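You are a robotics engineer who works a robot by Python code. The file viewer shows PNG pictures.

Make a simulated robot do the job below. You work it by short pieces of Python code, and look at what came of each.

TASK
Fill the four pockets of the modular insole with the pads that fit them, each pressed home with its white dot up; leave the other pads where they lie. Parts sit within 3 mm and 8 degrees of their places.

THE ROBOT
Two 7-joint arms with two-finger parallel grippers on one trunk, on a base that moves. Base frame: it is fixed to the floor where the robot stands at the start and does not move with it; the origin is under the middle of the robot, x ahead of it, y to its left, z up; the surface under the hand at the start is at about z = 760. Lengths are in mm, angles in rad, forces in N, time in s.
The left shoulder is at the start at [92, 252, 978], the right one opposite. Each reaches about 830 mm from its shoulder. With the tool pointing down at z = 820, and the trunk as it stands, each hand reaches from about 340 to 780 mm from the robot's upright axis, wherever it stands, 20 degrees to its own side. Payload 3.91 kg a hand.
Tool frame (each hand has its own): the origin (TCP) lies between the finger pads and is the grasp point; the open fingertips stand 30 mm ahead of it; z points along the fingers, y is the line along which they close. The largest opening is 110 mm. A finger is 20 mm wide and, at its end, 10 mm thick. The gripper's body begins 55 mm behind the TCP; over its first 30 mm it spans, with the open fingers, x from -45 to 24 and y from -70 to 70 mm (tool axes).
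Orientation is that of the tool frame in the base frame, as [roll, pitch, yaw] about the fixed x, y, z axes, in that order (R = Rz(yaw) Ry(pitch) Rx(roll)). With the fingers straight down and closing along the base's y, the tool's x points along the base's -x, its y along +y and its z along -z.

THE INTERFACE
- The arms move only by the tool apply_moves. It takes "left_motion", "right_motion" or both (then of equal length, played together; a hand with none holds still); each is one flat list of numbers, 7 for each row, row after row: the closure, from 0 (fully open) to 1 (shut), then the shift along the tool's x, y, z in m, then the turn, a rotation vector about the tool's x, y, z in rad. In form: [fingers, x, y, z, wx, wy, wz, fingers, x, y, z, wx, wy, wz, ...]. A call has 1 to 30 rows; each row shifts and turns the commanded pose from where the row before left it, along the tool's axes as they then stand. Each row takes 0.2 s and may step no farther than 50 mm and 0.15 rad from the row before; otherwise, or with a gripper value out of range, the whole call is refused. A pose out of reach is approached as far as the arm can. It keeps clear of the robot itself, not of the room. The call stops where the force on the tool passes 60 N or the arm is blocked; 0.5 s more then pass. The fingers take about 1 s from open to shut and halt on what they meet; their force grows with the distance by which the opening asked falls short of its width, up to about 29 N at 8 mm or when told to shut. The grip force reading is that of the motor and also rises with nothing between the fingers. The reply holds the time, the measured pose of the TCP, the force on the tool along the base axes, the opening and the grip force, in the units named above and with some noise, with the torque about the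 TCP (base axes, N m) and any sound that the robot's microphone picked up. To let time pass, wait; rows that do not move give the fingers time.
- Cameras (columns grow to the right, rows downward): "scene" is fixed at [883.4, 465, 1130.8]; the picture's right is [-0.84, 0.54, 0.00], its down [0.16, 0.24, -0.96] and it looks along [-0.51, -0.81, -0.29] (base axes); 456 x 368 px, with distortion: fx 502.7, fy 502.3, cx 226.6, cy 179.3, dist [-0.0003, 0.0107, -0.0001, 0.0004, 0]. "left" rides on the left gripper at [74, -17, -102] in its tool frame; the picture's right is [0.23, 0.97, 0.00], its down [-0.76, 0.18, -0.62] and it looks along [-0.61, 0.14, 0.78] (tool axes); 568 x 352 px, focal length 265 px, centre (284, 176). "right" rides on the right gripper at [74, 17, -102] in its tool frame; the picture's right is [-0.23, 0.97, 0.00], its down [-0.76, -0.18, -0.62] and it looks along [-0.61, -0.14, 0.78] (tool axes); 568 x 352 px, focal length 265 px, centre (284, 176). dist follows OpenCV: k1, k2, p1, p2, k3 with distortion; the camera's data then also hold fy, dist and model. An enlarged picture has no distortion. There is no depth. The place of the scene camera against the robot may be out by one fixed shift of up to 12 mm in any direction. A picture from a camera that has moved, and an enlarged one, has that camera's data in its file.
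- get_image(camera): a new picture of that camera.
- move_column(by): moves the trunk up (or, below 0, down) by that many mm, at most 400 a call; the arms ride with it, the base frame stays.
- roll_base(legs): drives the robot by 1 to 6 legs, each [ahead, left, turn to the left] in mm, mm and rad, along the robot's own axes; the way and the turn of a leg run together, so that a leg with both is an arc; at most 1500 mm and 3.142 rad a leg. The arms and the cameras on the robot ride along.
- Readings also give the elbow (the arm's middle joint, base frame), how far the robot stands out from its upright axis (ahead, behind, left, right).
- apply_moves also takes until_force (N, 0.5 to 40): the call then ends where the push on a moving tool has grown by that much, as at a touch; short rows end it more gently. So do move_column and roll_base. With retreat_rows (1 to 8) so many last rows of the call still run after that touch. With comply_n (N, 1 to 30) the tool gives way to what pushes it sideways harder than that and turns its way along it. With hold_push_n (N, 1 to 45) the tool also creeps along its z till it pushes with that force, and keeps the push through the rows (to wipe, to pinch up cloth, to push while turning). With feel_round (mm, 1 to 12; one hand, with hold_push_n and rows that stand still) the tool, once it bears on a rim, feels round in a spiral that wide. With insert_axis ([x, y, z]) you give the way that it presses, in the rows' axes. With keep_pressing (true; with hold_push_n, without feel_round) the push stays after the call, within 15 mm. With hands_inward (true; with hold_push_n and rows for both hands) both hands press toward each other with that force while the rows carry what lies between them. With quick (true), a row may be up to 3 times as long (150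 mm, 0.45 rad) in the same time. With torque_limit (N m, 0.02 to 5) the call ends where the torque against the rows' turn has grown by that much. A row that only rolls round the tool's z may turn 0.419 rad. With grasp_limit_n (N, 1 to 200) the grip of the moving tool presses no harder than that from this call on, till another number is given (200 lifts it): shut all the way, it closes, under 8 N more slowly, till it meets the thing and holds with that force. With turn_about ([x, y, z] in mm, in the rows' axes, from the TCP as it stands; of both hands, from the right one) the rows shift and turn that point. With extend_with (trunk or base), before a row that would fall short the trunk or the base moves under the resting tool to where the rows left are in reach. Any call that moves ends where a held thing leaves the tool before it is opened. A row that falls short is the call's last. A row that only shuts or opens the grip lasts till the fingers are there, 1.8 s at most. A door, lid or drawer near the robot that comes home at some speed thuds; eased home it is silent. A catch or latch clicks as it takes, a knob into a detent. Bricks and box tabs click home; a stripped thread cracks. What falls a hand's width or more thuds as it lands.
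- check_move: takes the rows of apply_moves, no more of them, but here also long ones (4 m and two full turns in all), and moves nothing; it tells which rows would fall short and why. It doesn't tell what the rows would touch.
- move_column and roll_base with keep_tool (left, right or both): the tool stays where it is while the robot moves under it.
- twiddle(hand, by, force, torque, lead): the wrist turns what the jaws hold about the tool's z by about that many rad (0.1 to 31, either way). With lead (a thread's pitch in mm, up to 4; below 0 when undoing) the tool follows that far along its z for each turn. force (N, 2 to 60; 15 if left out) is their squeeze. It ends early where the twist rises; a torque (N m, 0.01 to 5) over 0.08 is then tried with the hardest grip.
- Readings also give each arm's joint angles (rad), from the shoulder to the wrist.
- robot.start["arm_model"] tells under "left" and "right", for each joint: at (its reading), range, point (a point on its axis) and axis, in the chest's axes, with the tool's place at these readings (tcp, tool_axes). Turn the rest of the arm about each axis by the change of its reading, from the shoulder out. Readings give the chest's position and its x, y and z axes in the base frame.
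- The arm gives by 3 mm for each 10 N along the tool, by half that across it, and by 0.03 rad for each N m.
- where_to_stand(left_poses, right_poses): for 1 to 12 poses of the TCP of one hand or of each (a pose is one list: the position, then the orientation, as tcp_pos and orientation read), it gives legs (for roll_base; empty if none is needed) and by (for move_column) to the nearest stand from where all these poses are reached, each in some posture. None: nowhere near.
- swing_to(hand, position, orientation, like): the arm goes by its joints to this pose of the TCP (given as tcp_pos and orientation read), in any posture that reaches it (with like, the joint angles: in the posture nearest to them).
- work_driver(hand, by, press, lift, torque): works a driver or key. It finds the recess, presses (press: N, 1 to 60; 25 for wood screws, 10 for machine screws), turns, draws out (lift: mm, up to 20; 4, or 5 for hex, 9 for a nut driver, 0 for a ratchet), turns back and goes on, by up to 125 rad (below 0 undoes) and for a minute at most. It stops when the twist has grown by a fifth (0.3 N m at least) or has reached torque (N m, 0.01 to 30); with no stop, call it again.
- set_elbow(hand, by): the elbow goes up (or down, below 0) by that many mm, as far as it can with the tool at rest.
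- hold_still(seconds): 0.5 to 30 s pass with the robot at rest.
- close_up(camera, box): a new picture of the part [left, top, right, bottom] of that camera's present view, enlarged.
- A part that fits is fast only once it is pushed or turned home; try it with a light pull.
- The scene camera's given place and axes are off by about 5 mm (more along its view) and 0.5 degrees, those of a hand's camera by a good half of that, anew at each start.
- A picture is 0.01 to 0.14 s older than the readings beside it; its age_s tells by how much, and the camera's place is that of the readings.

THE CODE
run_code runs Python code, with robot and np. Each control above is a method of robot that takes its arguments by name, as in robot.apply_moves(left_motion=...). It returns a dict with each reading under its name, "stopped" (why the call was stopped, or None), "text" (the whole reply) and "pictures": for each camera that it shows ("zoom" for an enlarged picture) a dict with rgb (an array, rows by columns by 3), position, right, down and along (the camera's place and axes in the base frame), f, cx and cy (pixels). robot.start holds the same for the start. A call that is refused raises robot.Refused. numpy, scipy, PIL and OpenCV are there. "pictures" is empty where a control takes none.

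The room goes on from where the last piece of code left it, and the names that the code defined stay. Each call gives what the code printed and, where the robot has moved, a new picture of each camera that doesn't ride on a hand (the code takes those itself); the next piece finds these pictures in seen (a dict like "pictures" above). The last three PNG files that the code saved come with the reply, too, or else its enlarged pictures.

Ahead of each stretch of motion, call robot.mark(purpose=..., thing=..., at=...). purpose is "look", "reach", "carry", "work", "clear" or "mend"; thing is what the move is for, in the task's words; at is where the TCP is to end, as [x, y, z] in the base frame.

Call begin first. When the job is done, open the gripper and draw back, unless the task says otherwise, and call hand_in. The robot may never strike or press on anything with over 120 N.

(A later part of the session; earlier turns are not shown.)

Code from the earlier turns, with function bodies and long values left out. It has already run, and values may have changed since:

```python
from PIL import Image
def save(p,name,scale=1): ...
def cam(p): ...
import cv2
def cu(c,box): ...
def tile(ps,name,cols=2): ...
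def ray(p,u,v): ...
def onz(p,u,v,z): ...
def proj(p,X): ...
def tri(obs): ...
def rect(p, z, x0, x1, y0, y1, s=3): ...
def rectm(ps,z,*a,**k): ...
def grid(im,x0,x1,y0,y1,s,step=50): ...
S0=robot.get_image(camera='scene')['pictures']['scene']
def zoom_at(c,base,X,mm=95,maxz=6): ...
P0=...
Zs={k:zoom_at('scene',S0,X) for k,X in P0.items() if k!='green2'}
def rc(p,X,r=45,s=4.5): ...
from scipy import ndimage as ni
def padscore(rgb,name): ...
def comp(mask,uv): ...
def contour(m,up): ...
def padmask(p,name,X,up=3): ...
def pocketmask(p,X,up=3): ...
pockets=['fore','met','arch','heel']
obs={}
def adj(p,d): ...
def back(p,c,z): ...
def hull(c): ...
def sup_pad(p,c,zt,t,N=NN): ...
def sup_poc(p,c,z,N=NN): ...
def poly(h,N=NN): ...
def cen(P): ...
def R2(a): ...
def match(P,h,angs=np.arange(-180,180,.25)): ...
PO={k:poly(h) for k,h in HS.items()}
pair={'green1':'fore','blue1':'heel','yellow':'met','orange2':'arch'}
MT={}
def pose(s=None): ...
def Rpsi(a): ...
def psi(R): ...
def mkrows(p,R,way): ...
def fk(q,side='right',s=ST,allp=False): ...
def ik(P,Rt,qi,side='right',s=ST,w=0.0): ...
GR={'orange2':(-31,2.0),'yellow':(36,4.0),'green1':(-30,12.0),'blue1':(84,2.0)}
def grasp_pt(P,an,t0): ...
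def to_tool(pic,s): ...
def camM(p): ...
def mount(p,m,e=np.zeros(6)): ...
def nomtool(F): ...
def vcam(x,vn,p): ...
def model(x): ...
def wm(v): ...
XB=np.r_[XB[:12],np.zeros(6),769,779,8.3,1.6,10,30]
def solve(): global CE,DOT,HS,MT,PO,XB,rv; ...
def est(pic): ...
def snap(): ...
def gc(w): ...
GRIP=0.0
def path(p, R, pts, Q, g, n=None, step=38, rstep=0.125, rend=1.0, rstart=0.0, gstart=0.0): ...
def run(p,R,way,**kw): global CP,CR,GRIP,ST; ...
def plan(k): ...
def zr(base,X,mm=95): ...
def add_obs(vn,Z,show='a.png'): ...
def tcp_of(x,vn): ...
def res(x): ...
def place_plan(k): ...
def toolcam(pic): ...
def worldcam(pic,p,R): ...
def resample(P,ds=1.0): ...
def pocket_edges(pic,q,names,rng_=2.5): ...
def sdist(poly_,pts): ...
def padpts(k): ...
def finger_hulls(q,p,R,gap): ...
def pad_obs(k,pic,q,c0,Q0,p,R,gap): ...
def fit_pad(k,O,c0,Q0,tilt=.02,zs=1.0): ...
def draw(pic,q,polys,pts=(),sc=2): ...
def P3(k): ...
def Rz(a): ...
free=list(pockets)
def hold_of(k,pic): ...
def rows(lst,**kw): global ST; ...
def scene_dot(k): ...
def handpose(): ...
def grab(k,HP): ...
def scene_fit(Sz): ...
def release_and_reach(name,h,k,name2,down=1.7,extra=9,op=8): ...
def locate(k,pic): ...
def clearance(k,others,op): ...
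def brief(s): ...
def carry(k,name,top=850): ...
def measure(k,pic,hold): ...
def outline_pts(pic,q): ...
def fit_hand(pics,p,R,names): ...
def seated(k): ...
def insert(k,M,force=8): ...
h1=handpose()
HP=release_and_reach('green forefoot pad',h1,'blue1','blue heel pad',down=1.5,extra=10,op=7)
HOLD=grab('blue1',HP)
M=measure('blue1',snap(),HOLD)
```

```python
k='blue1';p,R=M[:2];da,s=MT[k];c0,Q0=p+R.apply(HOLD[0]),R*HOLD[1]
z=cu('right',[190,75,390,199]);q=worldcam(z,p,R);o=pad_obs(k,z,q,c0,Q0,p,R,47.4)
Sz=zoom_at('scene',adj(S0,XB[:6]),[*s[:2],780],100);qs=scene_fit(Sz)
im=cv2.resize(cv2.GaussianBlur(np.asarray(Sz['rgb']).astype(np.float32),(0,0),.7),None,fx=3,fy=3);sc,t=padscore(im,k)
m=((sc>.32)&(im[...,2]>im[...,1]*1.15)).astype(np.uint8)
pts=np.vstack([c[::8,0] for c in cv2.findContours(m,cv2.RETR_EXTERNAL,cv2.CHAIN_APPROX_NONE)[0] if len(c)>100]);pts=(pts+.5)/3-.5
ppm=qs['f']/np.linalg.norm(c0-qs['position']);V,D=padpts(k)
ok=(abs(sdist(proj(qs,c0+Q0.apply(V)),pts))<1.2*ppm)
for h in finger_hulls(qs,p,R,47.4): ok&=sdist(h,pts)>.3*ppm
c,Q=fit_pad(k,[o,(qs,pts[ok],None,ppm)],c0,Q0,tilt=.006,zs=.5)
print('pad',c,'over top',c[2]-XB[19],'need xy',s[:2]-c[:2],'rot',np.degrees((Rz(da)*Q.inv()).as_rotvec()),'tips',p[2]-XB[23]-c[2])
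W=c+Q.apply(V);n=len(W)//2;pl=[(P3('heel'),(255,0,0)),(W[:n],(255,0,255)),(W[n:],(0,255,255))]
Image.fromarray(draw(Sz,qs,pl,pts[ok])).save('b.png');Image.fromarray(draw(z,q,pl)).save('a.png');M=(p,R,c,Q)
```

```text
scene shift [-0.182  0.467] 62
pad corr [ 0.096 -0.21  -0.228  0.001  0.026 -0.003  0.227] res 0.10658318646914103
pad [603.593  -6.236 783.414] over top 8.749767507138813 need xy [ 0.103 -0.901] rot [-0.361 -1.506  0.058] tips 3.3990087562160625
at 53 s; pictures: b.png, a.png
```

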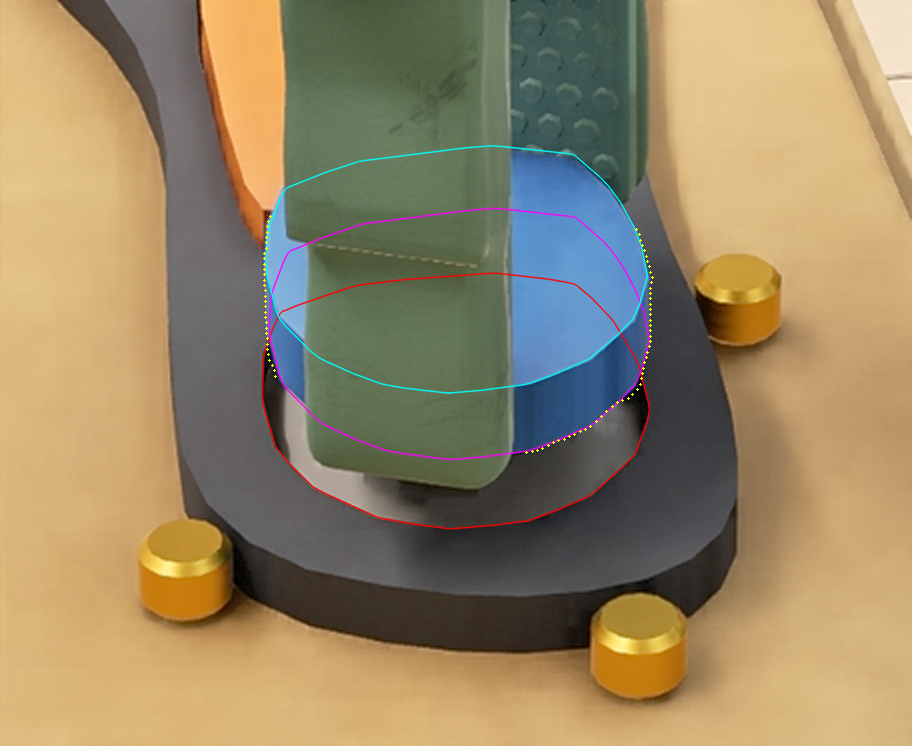

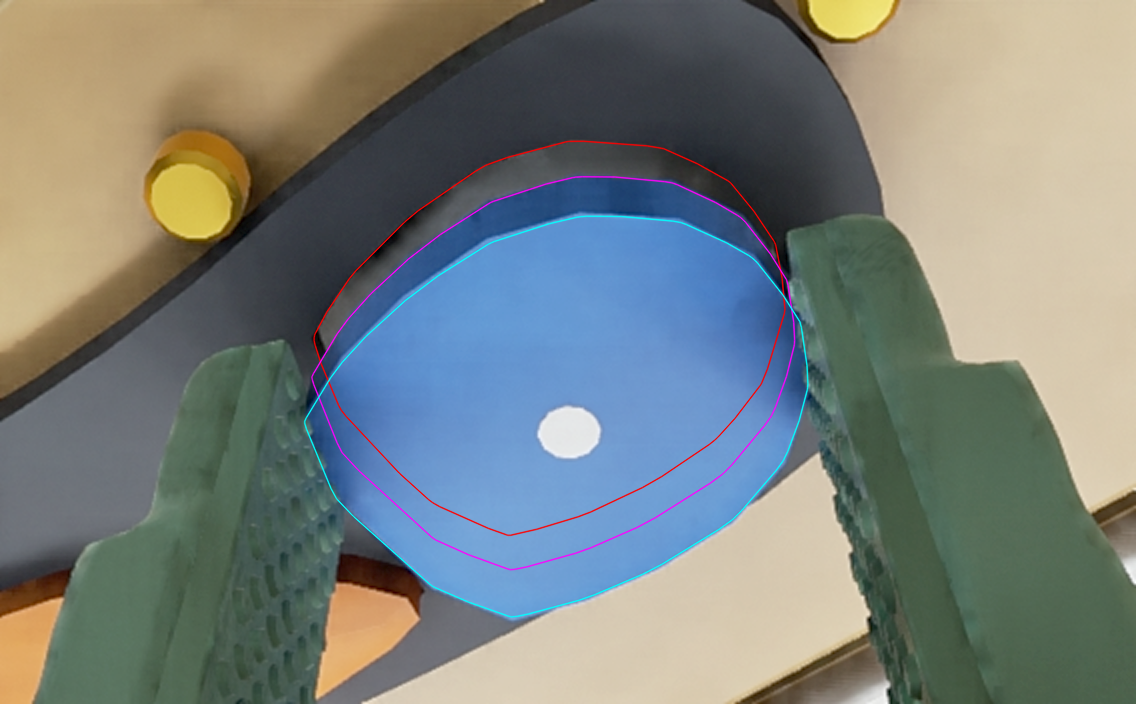

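```python
robot.mark(purpose='work',thing='blue heel pad',at=[602,-4,805])
HOLD=insert('blue1',M,force=10)
h1=handpose();A0=scene_dot('blue1');save(A0,'a.png',2);save(h1[2],'b.png',2)
```

```text
turn [-0.048  0.025  0.058]
{'t': 56.0, 'right_tcp_pos': [602.7, -4.9, 805.5], 'right_orientation': [-3.141, 0.0, 2.32], 'right_wrist_force': [-0.3, 0.5, 2.0], 'right_wrist_torque': [-0.04, 0.02, 0.0], 'right_finger_gap': 47.4, 'right_gripper_force': 29.0, 'right_elbow': [495.1, -276.2, 1102.3], 'right_joint angles': [-0.321, 2.33, 0.792, 1.834, 1.906, -1.187, 2.115]} ['heard: snap', "stopped in row 12 (right hand): the force on the tool changed by as much as was asked; the commanded pose now lies on the row's line, as far along as the tool got"] STOP
hand corr [-0.712  0.087 -0.403  0.002 -0.001  0.   ] {'rim': (363, -0.0, 0.04)}
hand [602.461  -3.929 805.777] -47.059078708200815 pad bottom -2.2470084456546147
at 56 s; pictures: scene, a.png, b.png
```

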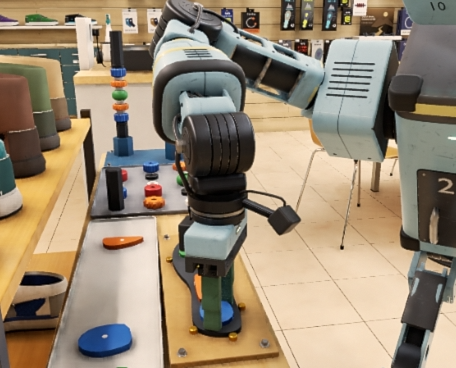

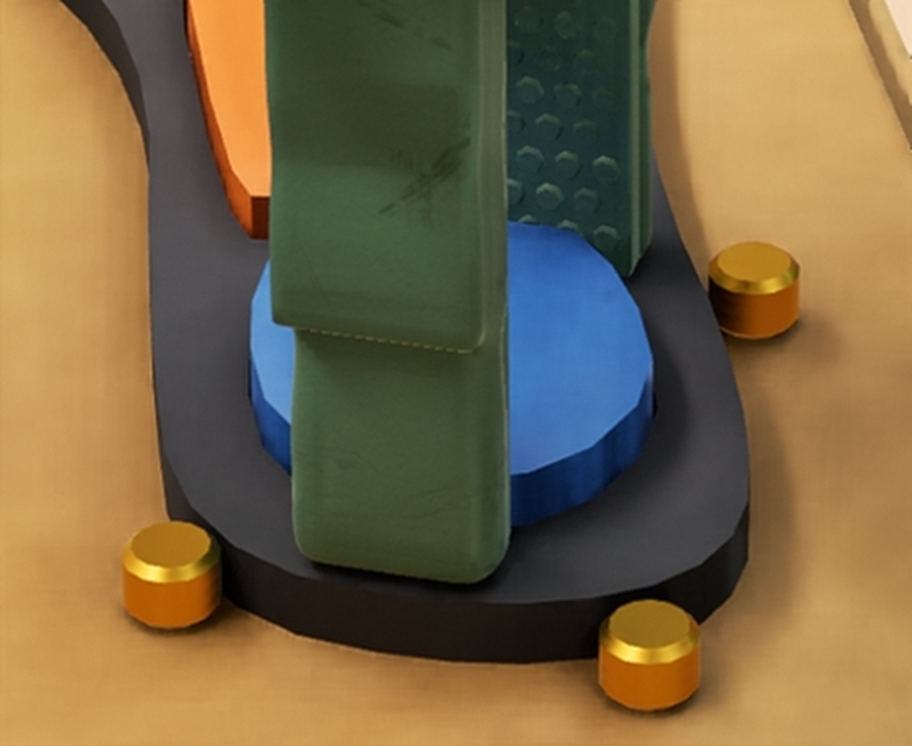

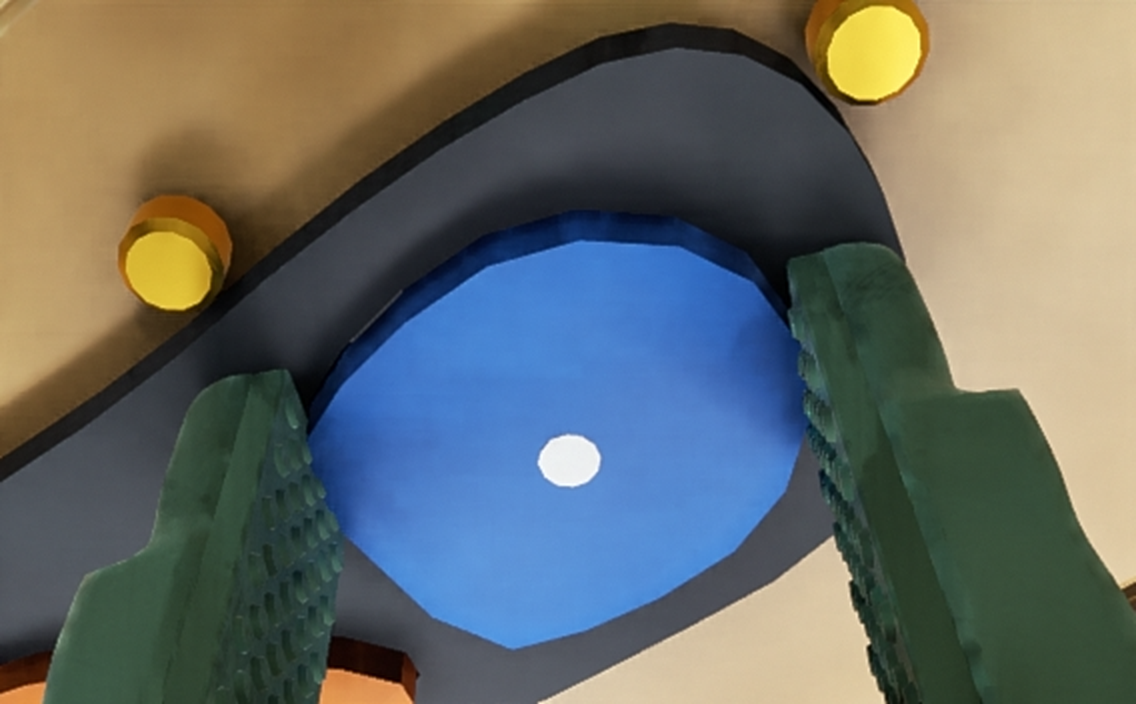

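```python
def vprof(pic,q,xy,z0,z1):
    zs=np.arange(z0,z1,.05);uv=proj(q,np.c_[np.tile(xy,(len(zs),1)),zs]);im=np.asarray(pic['rgb']).astype(np.float32)
    c=np.mean([np.stack([ni.map_coordinates(im[...,j],[uv[:,1],uv[:,0]+du],order=1) for j in range(3)],-1) for du in(-1,0,1)],0)
    d=np.linalg.norm(ni.gaussian_filter1d(c,3,axis=0,order=1),axis=1)
    return [(round(zs[i]-XB[19],2),round(float(d[i]),1)) for i in range(1,len(d)-1) if d[i]>d[i-1] and d[i]>=d[i+1] and d[i]>1.8]
cpos=adj(S0,XB[:6])['position']
def ext(P,sg):
    n=P.mean(0)-cpos[:2];n/=np.linalg.norm(n);return P[np.argmax(sg*(P@n))]
for k in pockets: print('depth',k,vprof(Zs[k],adj(Zs[k],XB[:6]),ext(PO[k],1),767,778))
for k in pair: print('thick',k,vprof(Zs[k],adj(Zs[k],XB[:6]),ext(PO[k],-1),761,776))
Sz=zoom_at('scene',adj(S0,XB[:6]),[600,-20,778],60);qs=adj(Sz,XB[:6])
print('orange',vprof(Sz,qs,ext(seated('orange2')[0][:,:2],-1)+[1,0],771,783))
Pb=seated('blue1')[0][:,:2];X=Pb[np.argmax(Pb@[-.15,1])]
print('blue',vprof(Sz,qs,X,771,783));save(Sz,'a.png',2)
```

```text
depth fore [(np.float64(-5.21), 3.0), (np.float64(-3.66), 18.9), (np.float64(0.09), 9.7)]
depth met [(np.float64(-4.71), 2.9), (np.float64(-3.56), 17.9), (np.float64(0.19), 9.3)]
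depth arch [(np.float64(-5.71), 1.9), (np.float64(-5.01), 3.3), (np.float64(-3.56), 20.1), (np.float64(0.19), 10.2)]
depth heel [(np.float64(-5.06), 2.5), (np.float64(-3.56), 21.2), (np.float64(0.14), 10.3)]
thick green1 [(np.float64(-9.71), 16.4), (np.float64(-1.91), 9.3)]
thick blue1 [(np.float64(-12.56), 1.9), (np.float64(-11.66), 3.2), (np.float64(-10.51), 11.4), (np.float64(-9.86), 1.9), (np.float64(-2.01), 10.4)]
thick yellow [(np.float64(-12.61), 2.1), (np.float64(-11.71), 3.9), (np.float64(-10.66), 10.8), (np.float64(-10.06), 3.1), (np.float64(-2.16), 14.9)]
thick orange2 [(np.float64(-11.21), 4.3), (np.float64(-10.16), 6.3), (np.float64(-9.66), 4.5), (np.float64(-1.71), 7.9)]
orange []
blue [(np.float64(6.29), 9.2)]
at 56 s; pictures: a.png
```

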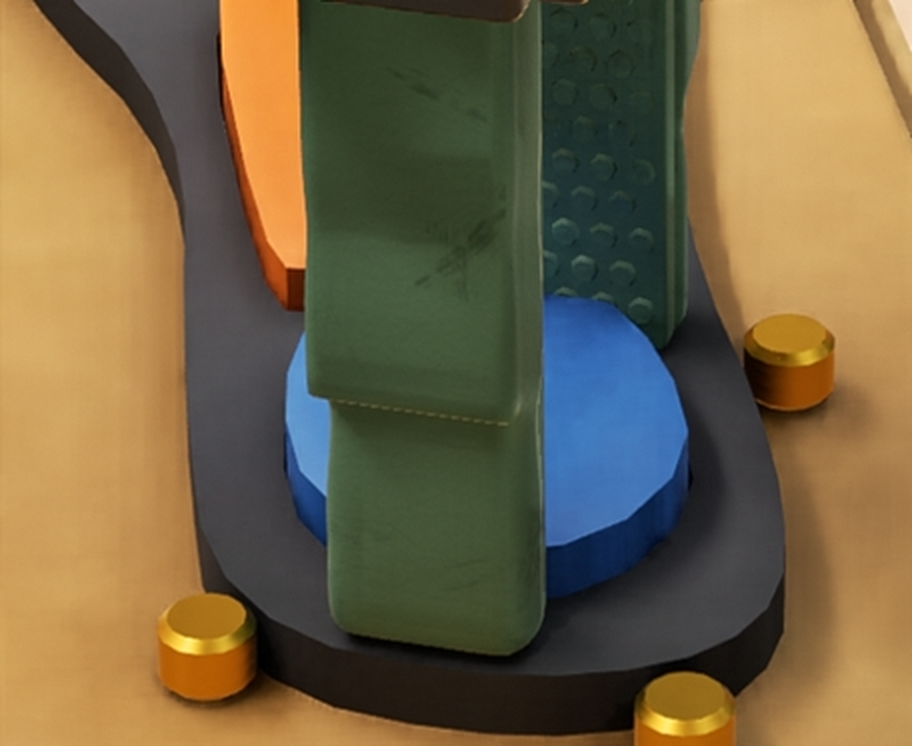

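```python
free.remove('heel')
rows([-1.3,-1.3])
h2=handpose();A1=scene_dot('blue1');tile([A0,A1],'a.png')
```

```text
{'t': 56.6, 'right_tcp_pos': [602.4, -3.7, 806.4], 'right_orientation': [-3.141, 0.0, 2.32], 'right_wrist_force': [-0.4, -0.5, 0.4], 'right_wrist_torque': [0.01, 0.01, -0.02], 'right_finger_gap': 47.4, 'right_gripper_force': 28.6, 'right_elbow': [494.4, -272.6, 1101.7], 'right_joint angles': [-0.318, 2.33, 0.794, 1.834, 1.909, -1.19, 2.114]} ['heard: pop'] None
hand corr [ 1.012  1.833  0.544  0.    -0.     0.   ] {'rim': (368, -0.0, 0.03)}
hand [602.373  -4.197 807.401] -47.02254690407778 pad bottom -0.6230600990498942
at 57 s; pictures: scene, a.png
```

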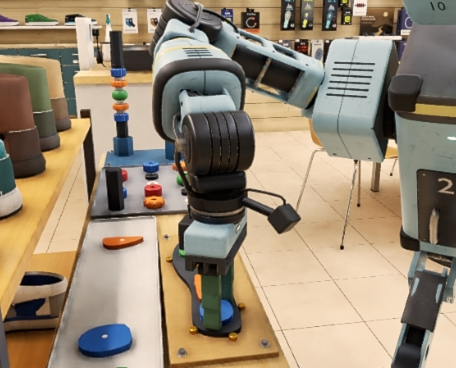

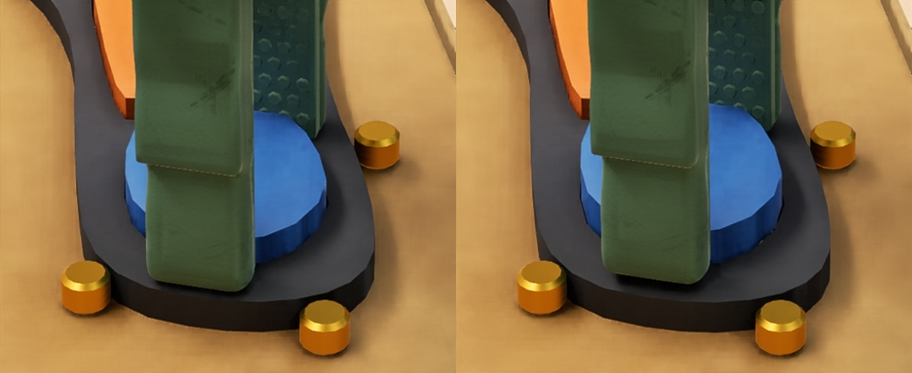

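```python
robot.mark(purpose='mend',thing='blue heel pad',at=[602,-4,806])
p,R=h2[:2];t=p+[0,0,-1.0]
run(p,R,[(t,R,1.0),(t,R,gc(54))])
h3=handpose();A2=scene_dot('blue1');tile([A0,A2],'a.png');save(h3[2],'b.png',2)
for h in (h1,h2,h3):
    q=worldcam(h[2],h[0],h[1]);d=padmask(q,'blue1',seated('blue1')[1])[1];print(d,back(q,d,seated('blue1')[1][2])-seated('blue1')[1][:2])
Sz=zoom_at('scene',adj(S0,XB[:6]),[600,-20,778],60);qs=adj(Sz,XB[:6]);print('blue',vprof(Sz,qs,X,771,783));save(Sz,'c.png',2)
```

```text
{'t': 57.3, 'right_tcp_pos': [603.3, -4.9, 806.3], 'right_orientation': [-3.141, -0.002, 2.32], 'right_wrist_force': [-0.1, 0.4, 0.5], 'right_wrist_torque': [0.01, -0.02, 0.02], 'right_finger_gap': 53.8, 'right_gripper_force': 0.1, 'right_elbow': [494.4, -272.6, 1101.7], 'right_joint angles': [-0.319, 2.33, 0.794, 1.834, 1.908, -1.187, 2.114]} [] None
hand corr [-0.801 -0.172  0.07   0.    -0.     0.001] {'rim': (357, -0.0, 0.04)}
hand [602.309  -4.329 806.498] -47.02921931447768 pad bottom -1.5258071954697243
[284.293 229.96 ] [[ 0.678 -0.532]]
[284.3   229.624] [[ 1.1   -1.632]]
[284.697 228.68 ] [[ 0.682 -1.033]]
blue [(np.float64(6.79), 9.5)]
at 57 s; pictures: scene, a.png, b.png, c.png
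```

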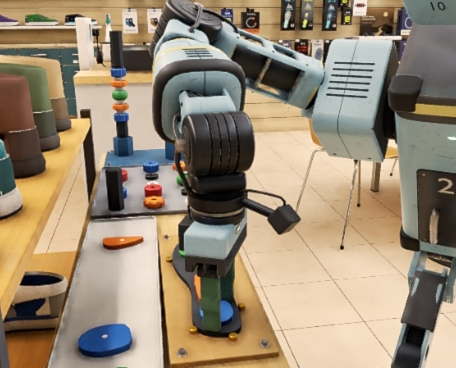

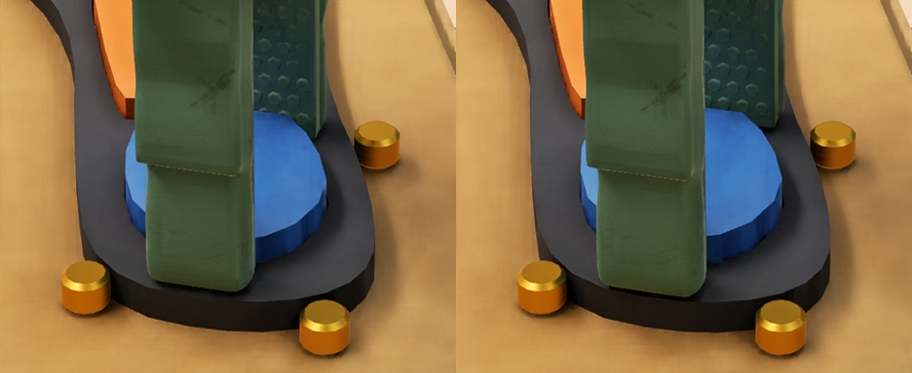

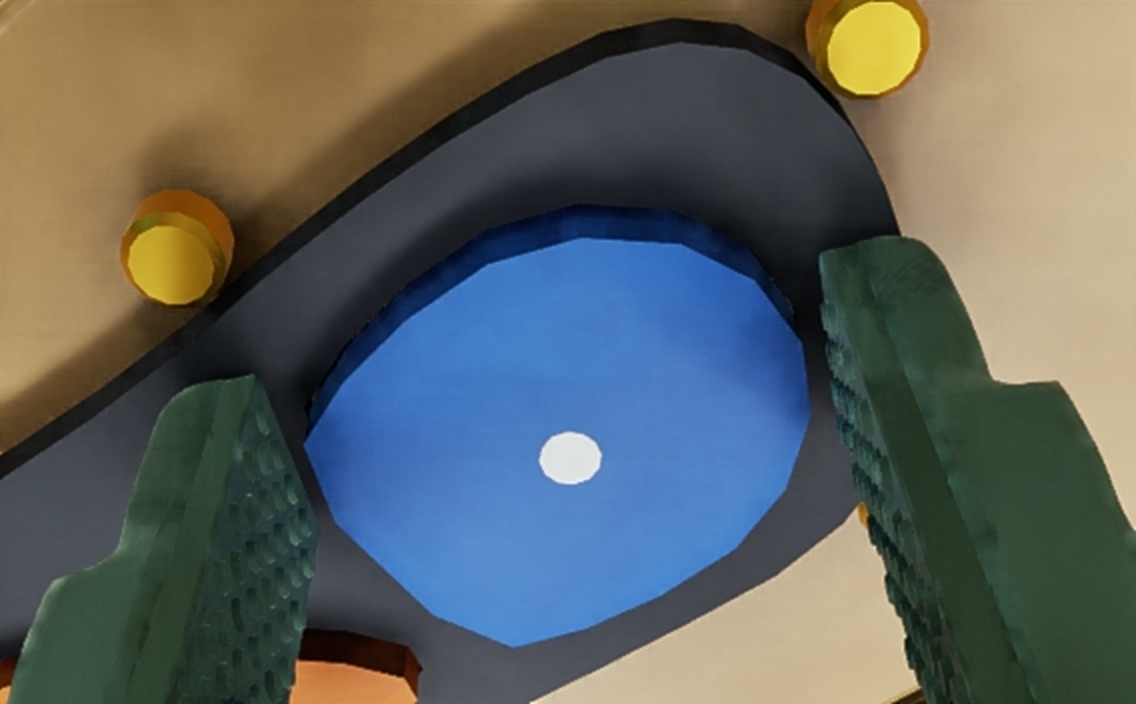

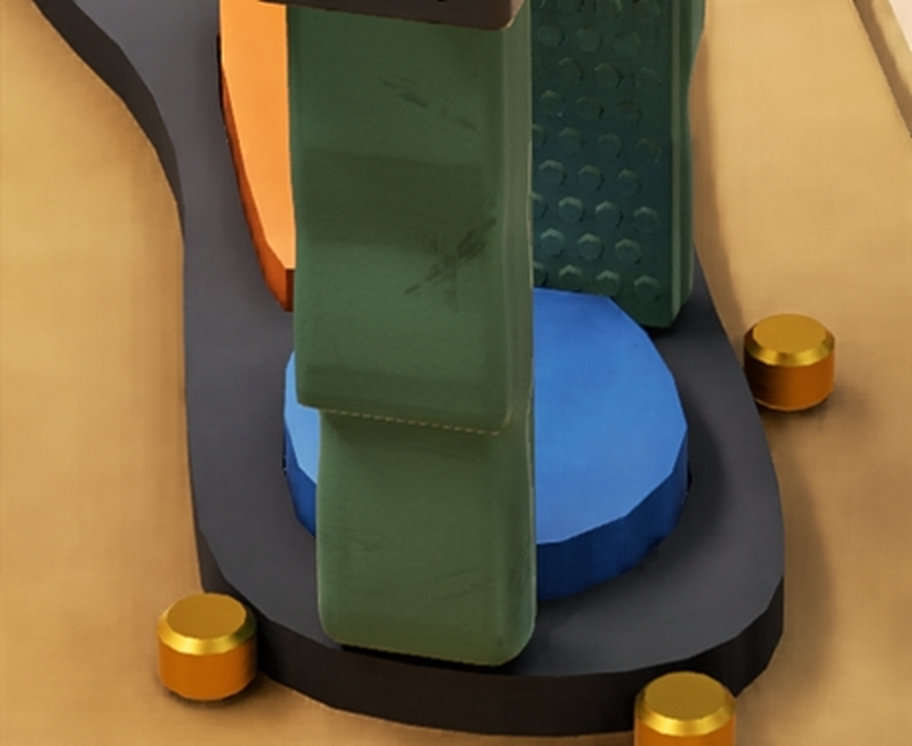

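```python
p,R=h3[:2];t=p+[0,0,1.5]
robot.mark(purpose='mend',thing='blue heel pad',at=[602,-4,818])
run(p,R,[(t,R,GRIP),(t,R,GRIP),(t,R,1.0),(t+[0,0,4],R,1.0),(t+[0,0,10],R,1.0)])
h4=handpose();p,R=h4[:2];k='blue1';da,s=MT[k]
c0,Q0=p+R.apply(HOLD[0]+[0,0,1.6]),Rz(da)
z=cu('right',[190,75,390,199]);q=worldcam(z,p,R);o=pad_obs(k,z,q,c0,Q0,p,R,47.4)
Sz=zoom_at('scene',adj(S0,XB[:6]),[*s[:2],780],100);free=['heel'];qs=scene_fit(Sz);free=[]
im=cv2.resize(cv2.GaussianBlur(np.asarray(Sz['rgb']).astype(np.float32),(0,0),.7),None,fx=3,fy=3);sc,t=padscore(im,k)
m=((sc>.32)&(im[...,2]>im[...,1]*1.15)).astype(np.uint8)
pts=np.vstack([c[::8,0] for c in cv2.findContours(m,cv2.RETR_EXTERNAL,cv2.CHAIN_APPROX_NONE)[0] if len(c)>100]);pts=(pts+.5)/3-.5
ok=(abs(sdist(proj(qs,c0+Q0.apply(V)),pts))<1.2*ppm)
for h in finger_hulls(qs,p,R,47.4): ok&=sdist(h,pts)>.3*ppm
c,Q=fit_pad(k,[o,(qs,pts[ok],None,ppm)],c0,Q0,tilt=.006,zs=.5)
print('pad',c,'over top',c[2]-XB[19],'need xy',s[:2]-c[:2],'rot',np.degrees((Rz(da)*Q.inv()).as_rotvec()),'tips',p[2]-XB[23]-c[2])
W=c+Q.apply(V);n=len(W)//2;pl=[(P3('heel'),(255,0,0)),(W[:n],(255,0,255)),(W[n:],(0,255,255))]
Image.fromarray(draw(Sz,qs,pl,pts[ok])).save('b.png');Image.fromarray(draw(z,q,pl)).save('a.png');M=(p,R,c,Q)
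```

```text
{'t': 59.0, 'right_tcp_pos': [603.3, -4.3, 817.7], 'right_orientation': [-3.141, -0.002, 2.32], 'right_wrist_force': [0.6, 0.0, 0.2], 'right_wrist_torque': [0.01, 0.01, 0.04], 'right_finger_gap': 47.4, 'right_gripper_force': 28.3, 'right_elbow': [493.8, -276.9, 1107.4], 'right_joint angles': [-0.298, 2.33, 0.801, 1.827, 1.927, -1.211, 2.103]} [] None
hand corr [-0.215  1.315  0.231  0.    -0.    -0.   ] {'rim': (253, 0.01, 0.03)}
hand [603.543  -3.593 818.22 ] -47.04500490398917 pad bottom 10.198781296220659
scene shift [-0.731  0.432] 63
pad corr [-0.09   0.002  0.424  0.001  0.031  0.004  0.176] res 0.09927524996145859
pad [604.808  -6.667 783.687] over top 9.022545822699726 need xy [-1.111 -0.47 ] rot [-0.063 -1.761 -0.256] tips 4.575496847282807
at 59 s; pictures: scene, b.png, a.png
```

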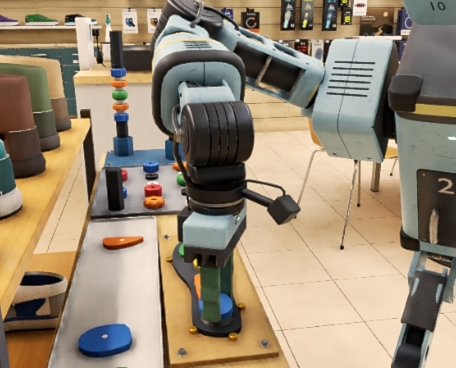

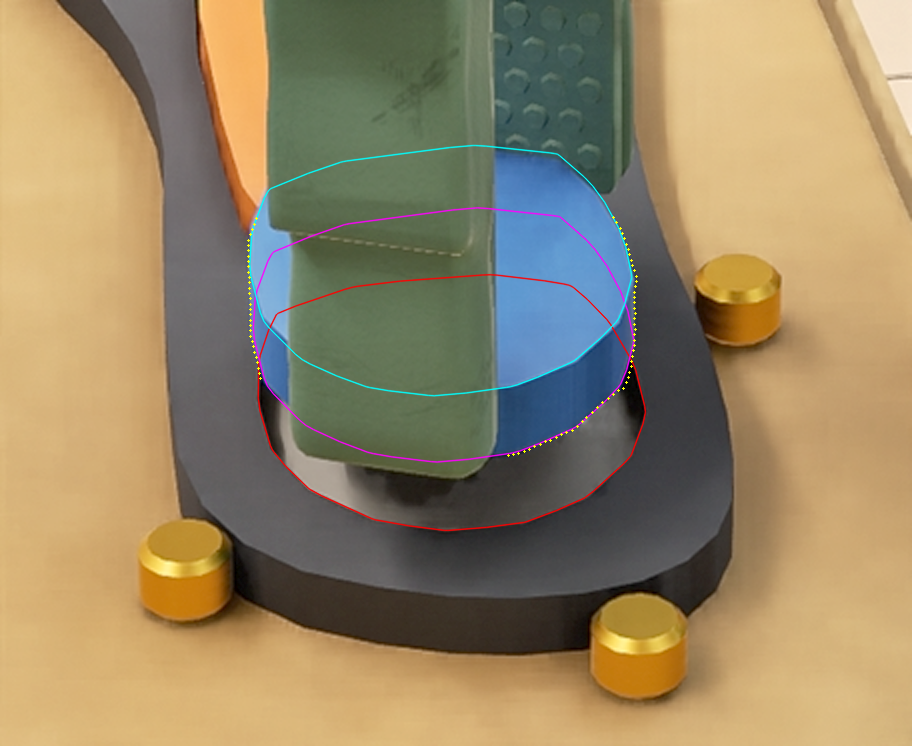

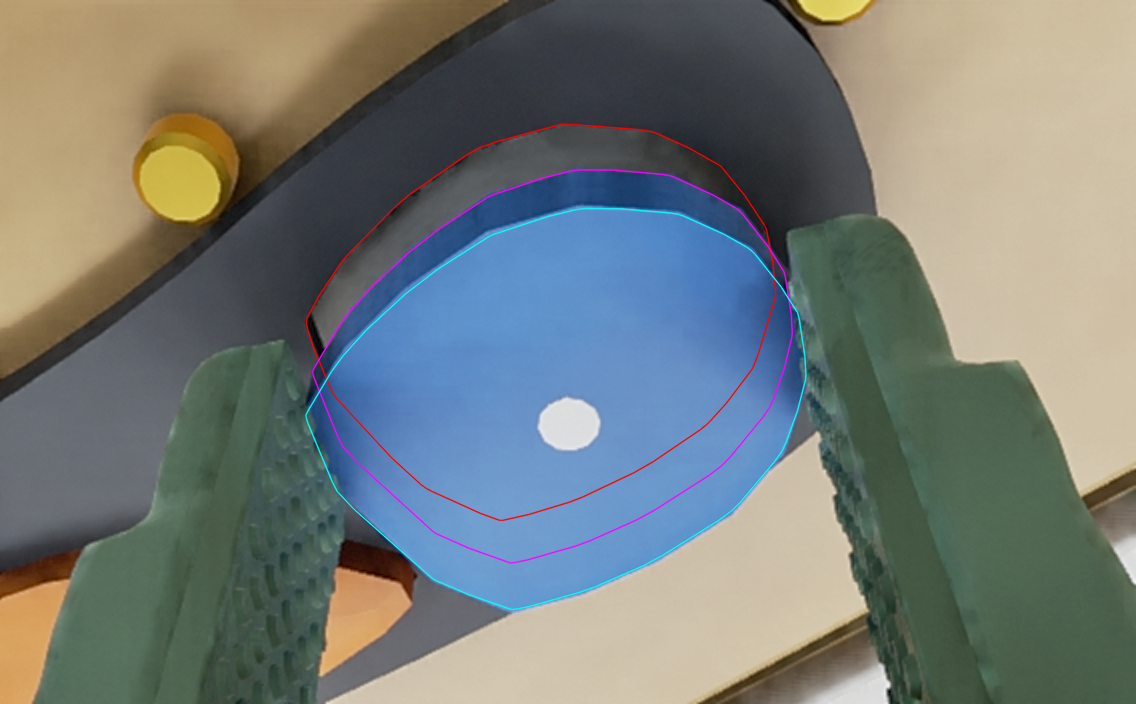

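```python
robot.mark(purpose='work',thing='blue heel pad',at=[602,-4,806])
HOLD=insert('blue1',M,force=12)
h1=handpose();A0=scene_dot('blue1')
Sz=zoom_at('scene',adj(S0,XB[:6]),[600,-20,778],60);qs=adj(Sz,XB[:6]);print('blue',vprof(Sz,qs,X,771,783));save(Sz,'a.png',2);save(h1[2],'b.png',2)
```

```text
turn [-0.042  0.002 -0.256]
{'t': 62.1, 'right_tcp_pos': [601.5, -5.4, 806.0], 'right_orientation': [3.14, 0.0, 2.313], 'right_wrist_force': [0.0, -0.8, 0.4], 'right_wrist_torque': [0.02, 0.01, 0.02], 'right_finger_gap': 47.4, 'right_gripper_force': 28.8, 'right_elbow': [496.1, -276.5, 1103.7], 'right_joint angles': [-0.314, 2.332, 0.787, 1.838, 1.909, -1.183, 2.124]} ['heard: snap', "stopped in row 13 (right hand): the force on the tool changed by as much as was asked; the commanded pose now lies on the row's line, as far along as the tool got"] STOP
hand corr [ 1.536  2.376  0.569  0.001 -0.001  0.001] {'rim': (362, 0.0, 0.03)}
hand [602.282  -4.014 806.269] -47.5890610821696 pad bottom -2.9263974690444456
blue [(np.float64(0.19), 2.5), (np.float64(5.54), 8.4)]
at 62 s; pictures: scene, a.png, b.png
```

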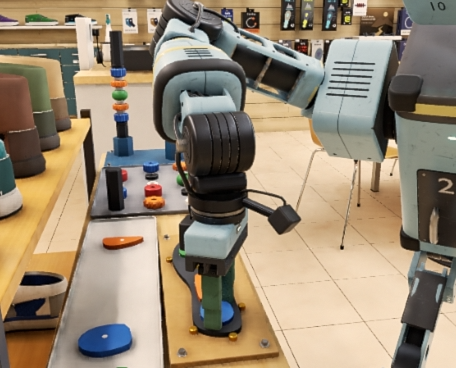

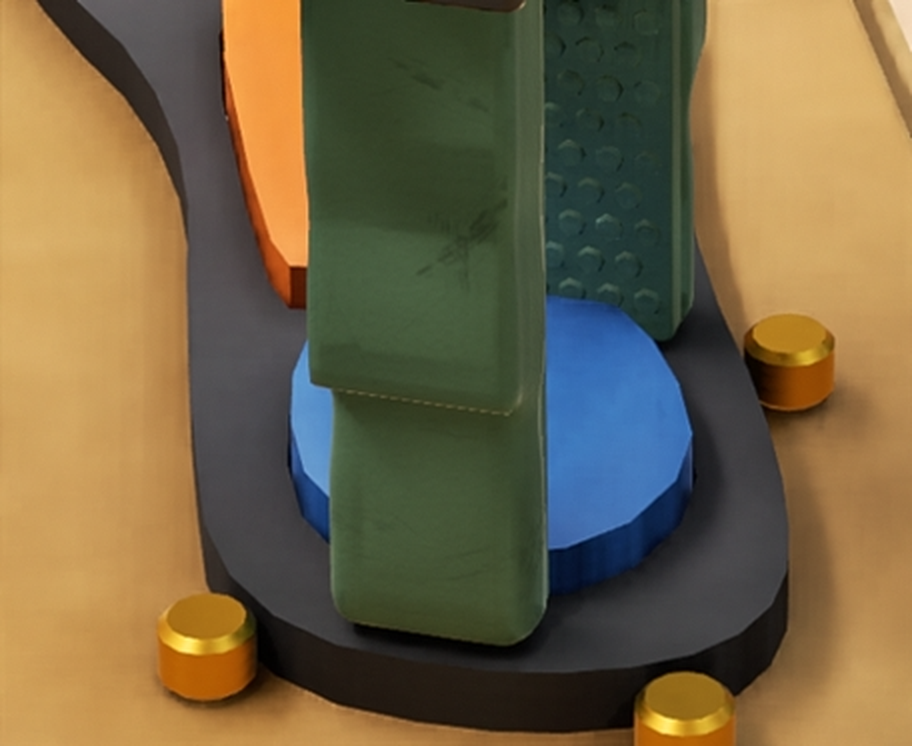

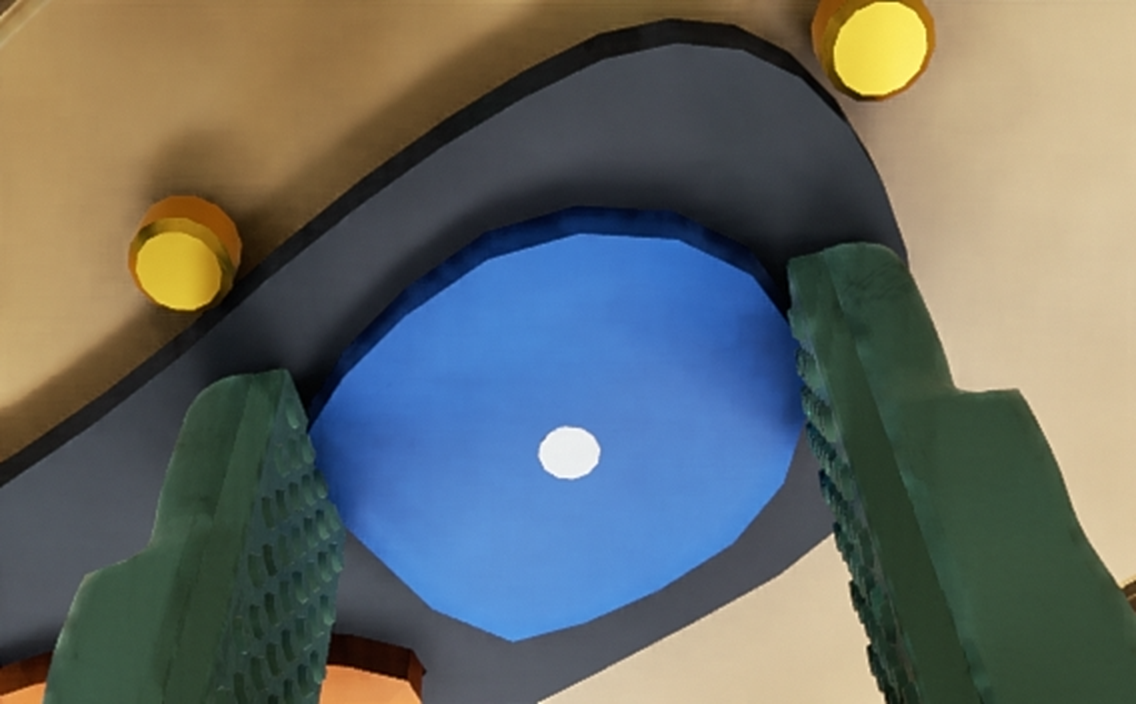

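```python
rows([-0.8,-0.8])
h2=handpose();A1=scene_dot('blue1');tile([A0,A1],'a.png')
def shift(a,b,box):
    l,t,r,bb=box;f=lambda p:cv2.cvtColor(np.asarray(p['rgb']).astype(np.uint8),cv2.COLOR_RGB2GRAY)[t:bb,l:r].astype(np.float32)
    return cv2.findTransformECC(f(a),f(b),np.eye(2,3,dtype=np.float32),cv2.MOTION_TRANSLATION)[1][:,2]
print('insole heel',shift(A0,A1,(130,305,280,345)),'finger',shift(A0,A1,(140,145,250,190)),'orange',shift(A0,A1,(95,60,132,130)))
```

```text
{'t': 62.6, 'right_tcp_pos': [601.5, -5.4, 806.0], 'right_orientation': [3.14, 0.0, 2.313], 'right_wrist_force': [-0.3, 0.0, -0.5], 'right_wrist_torque': [0.0, -0.03, 0.01], 'right_finger_gap': 47.4, 'right_gripper_force': 29.0, 'right_elbow': [496.1, -276.5, 1103.7], 'right_joint angles': [-0.314, 2.332, 0.787, 1.838, 1.909, -1.183, 2.124]} [] None
hand corr [ 1.498  2.402  0.569  0.001 -0.001  0.001] {'rim': (356, 0.0, 0.04)}
hand [602.317  -3.984 806.281] -47.57587291628766 pad bottom -2.914866946698453
insole heel [-0.297 -0.047] finger [-0.34   0.105] orange [-0.208 -0.095]
at 63 s; pictures: scene, a.png
```

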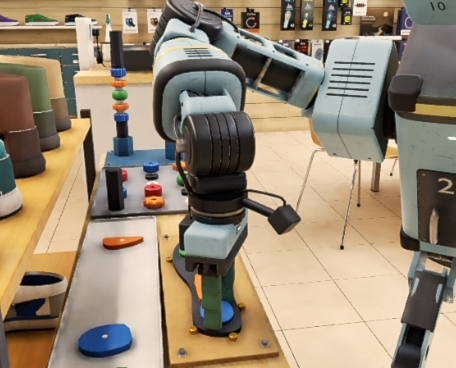

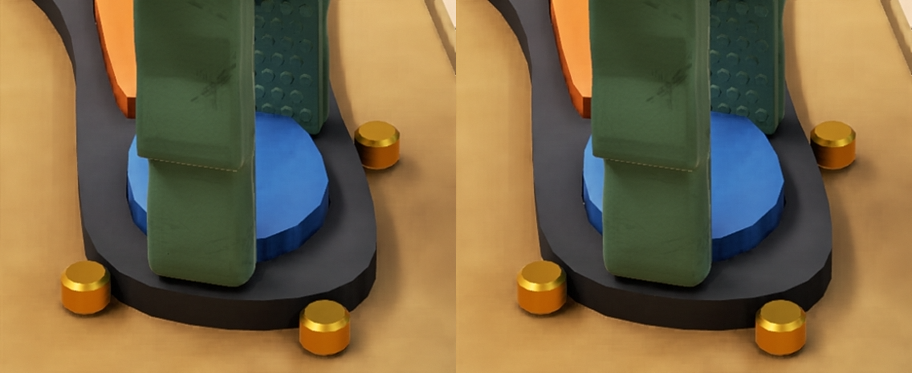

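```python
rows([-0.5,-0.5,0,0])
h2=handpose();A1=scene_dot('blue1');tile([A0,A1],'a.png')
print('insole heel',shift(A0,A1,(130,305,280,345)),'finger',shift(A0,A1,(140,145,250,190)),'orange',shift(A0,A1,(95,60,132,130)))
```

```text
{'t': 63.5, 'right_tcp_pos': [601.8, -4.9, 806.7], 'right_orientation': [3.138, -0.002, 2.313], 'right_wrist_force': [1.0, 0.2, -1.0], 'right_wrist_torque': [0.1, -0.03, 0.02], 'right_finger_gap': 47.4, 'right_gripper_force': 29.1, 'right_elbow': [493.3, -274.5, 1101.3], 'right_joint angles': [-0.311, 2.328, 0.787, 1.84, 1.911, -1.183, 2.124]} [] None
hand corr [ 0.504  1.23  -0.641 -0.002  0.002  0.001] {'rim': (363, 0.0, 0.03)}
hand [602.282  -3.975 806.545] -47.538775639870565 pad bottom -2.6587034594475654
insole heel [0.974 0.815] finger [-0.898 -4.787] orange [-0.747 -3.406]
at 64 s; pictures: scene, a.png
```

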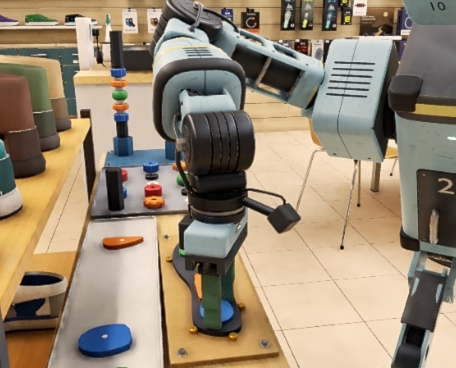

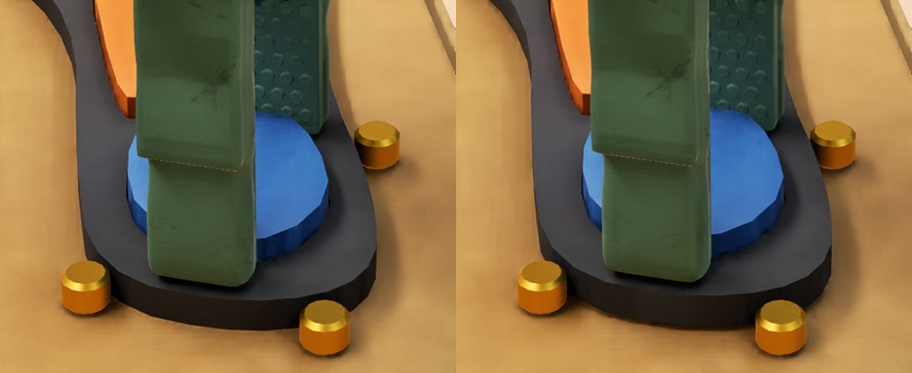

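```python
rows([1.3,1.3]);p,R=h1[:2]
robot.mark(purpose='clear',thing='blue heel pad',at=[540,-70,960])
run(p,R,[(p,R,gc(56))])
way=path(p,R,[[p[0],p[1],900],[540,-70,960]],R,gc(80),gstart=.3,step=35)
tx=robot.check_move(right_motion=mkrows(p,R,way))['text'];print(tx);assert 'every row' in tx
run(p,R,way)
RF=snap();save(RF,'a.png',2)
SF=zoom_at('scene',adj(S0,XB[:6]),[575,-75,776],230);save(SF,'b.png',2)
ims=[]
for k in pair:
    z=scene_dot(k);q=adj(z,XB[:6]);ims.append(z)
    P=seated(k)[0][:,:2];print(k,vprof(z,q,ext(P,-1),772,783),'dot off',back(q,padmask(q,k,seated(k)[1])[1],seated(k)[1][2]+.3)-seated(k)[1][:2])
tile(ims,'c.png')
for k in ('orange1','blue2'):
    z=zoom_at('scene',S0,P0[k]);print(k,'dot moved px',padmask(z,k,P0[k])[1]-obs['s',k][2])
```

```text
{'t': 64.1, 'right_tcp_pos': [601.6, -5.1, 805.9], 'right_orientation': [3.142, 0.0, 2.313], 'right_wrist_force': [-1.0, -0.5, 2.0], 'right_wrist_torque': [0.01, -0.01, 0.01], 'right_finger_gap': 47.4, 'right_gripper_force': 29.1, 'right_elbow': [495.0, -272.7, 1101.2], 'right_joint angles': [-0.314, 2.332, 0.787, 1.838, 1.911, -1.183, 2.124]} [] None
{'t': 64.7, 'right_tcp_pos': [602.0, -5.4, 805.6], 'right_orientation': [3.142, 0.0, 2.313], 'right_wrist_force': [0.5, -0.1, -0.9], 'right_wrist_torque': [-0.03, 0.0, -0.02], 'right_finger_gap': 55.9, 'right_gripper_force': 0.1, 'right_elbow': [495.6, -274.8, 1100.2], 'right_joint angles': [-0.316, 2.332, 0.785, 1.838, 1.909, -1.18, 2.124]} [] None
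every row is in reach
{'t': 66.5, 'right_tcp_pos': [536.6, -71.5, 958.1], 'right_orientation': [3.138, 0.001, 2.311], 'right_wrist_force': [-0.4, 0.2, 0.3], 'right_wrist_torque': [0.01, -0.02, 0.02], 'right_finger_gap': 80.0, 'right_gripper_force': 0.0, 'right_elbow': [436.0, -361.3, 1134.5], 'right_joint angles': [0.106, 2.121, 0.846, 2.025, 2.087, -1.56, 2.142]} [] None
green1 [(np.float64(0.29), 5.5), (np.float64(5.59), 15.3)] dot off [[ 0.285 -0.897]]
blue1 [(np.float64(-0.16), 6.7), (np.float64(5.24), 18.2)] dot off [[ 0.301 -0.742]]
yellow [(np.float64(-0.56), 1.9), (np.float64(0.04), 17.6), (np.float64(5.19), 21.3)] dot off [[ 0.432 -0.514]]
orange2 [(np.float64(-2.11), 10.2), (np.float64(-0.06), 6.4), (np.float64(5.44), 17.7)] dot off [[ 0.315 -0.836]]
orange1 dot moved px [ 0.021 -0.023]
blue2 dot moved px [0.081 0.041]
at 67 s; pictures: scene, a.png, b.png, c.png
```

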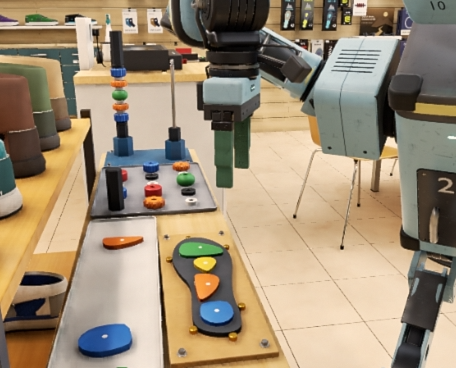

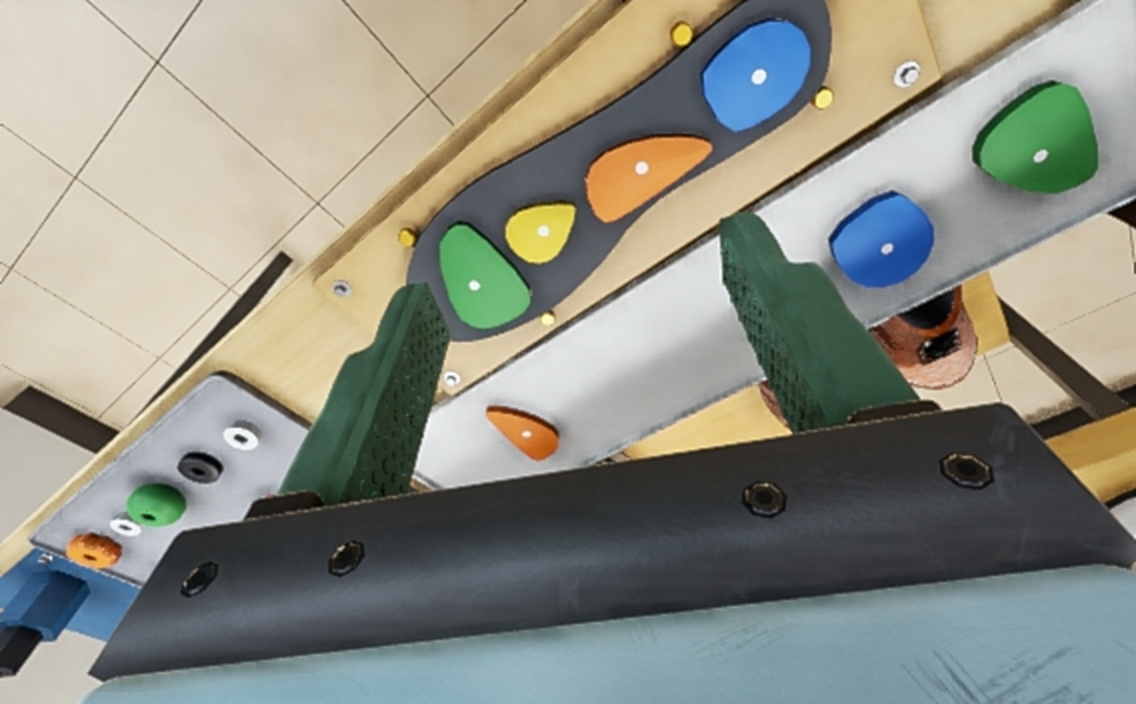

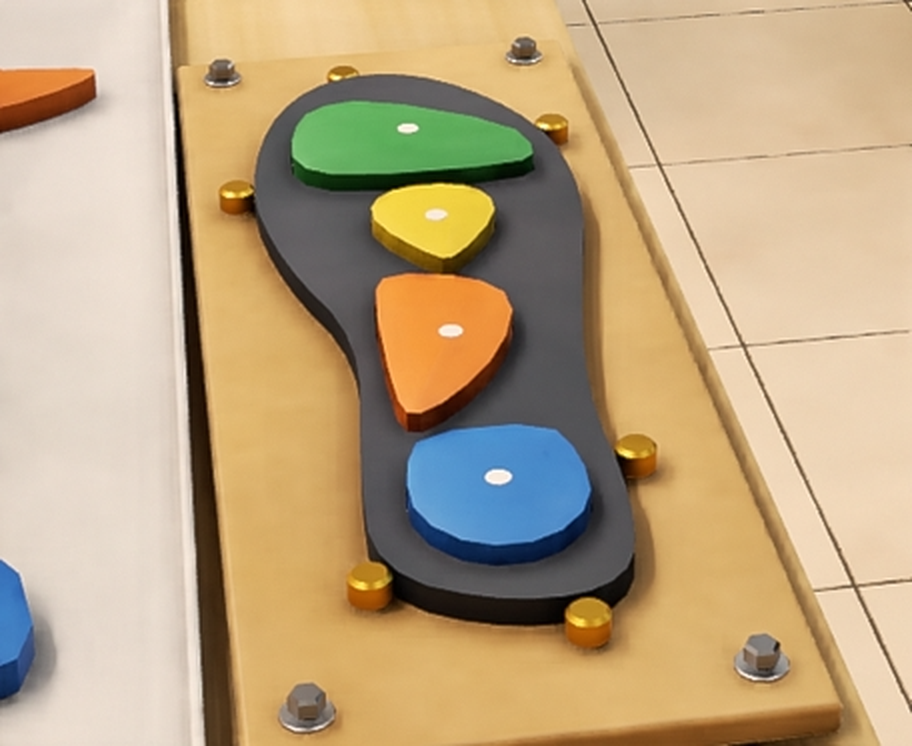

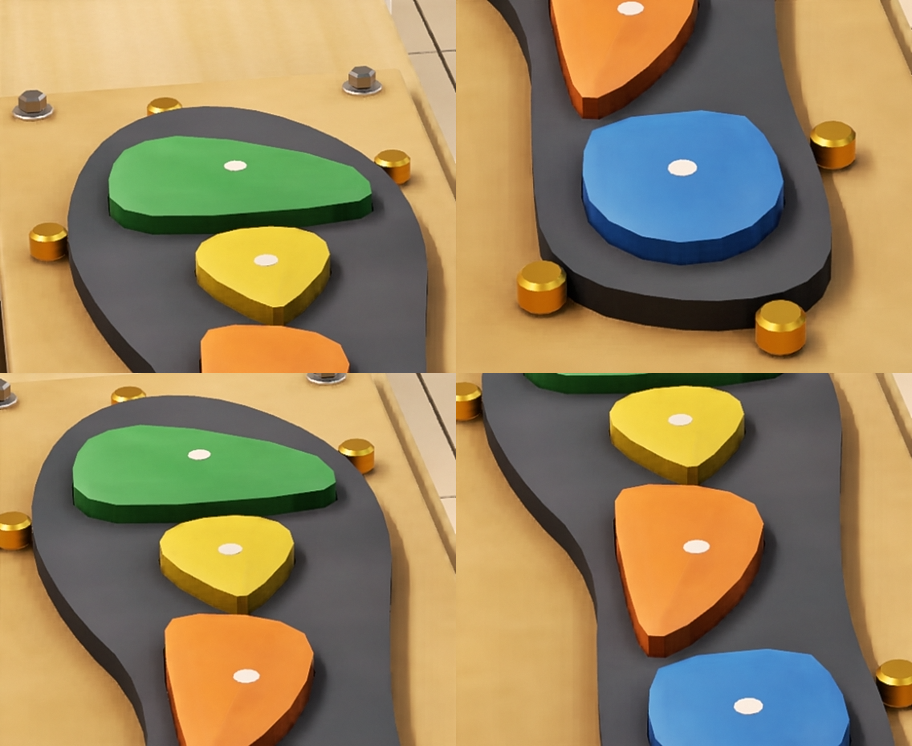

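Request:
hand_in()

```text
Handed in.
```

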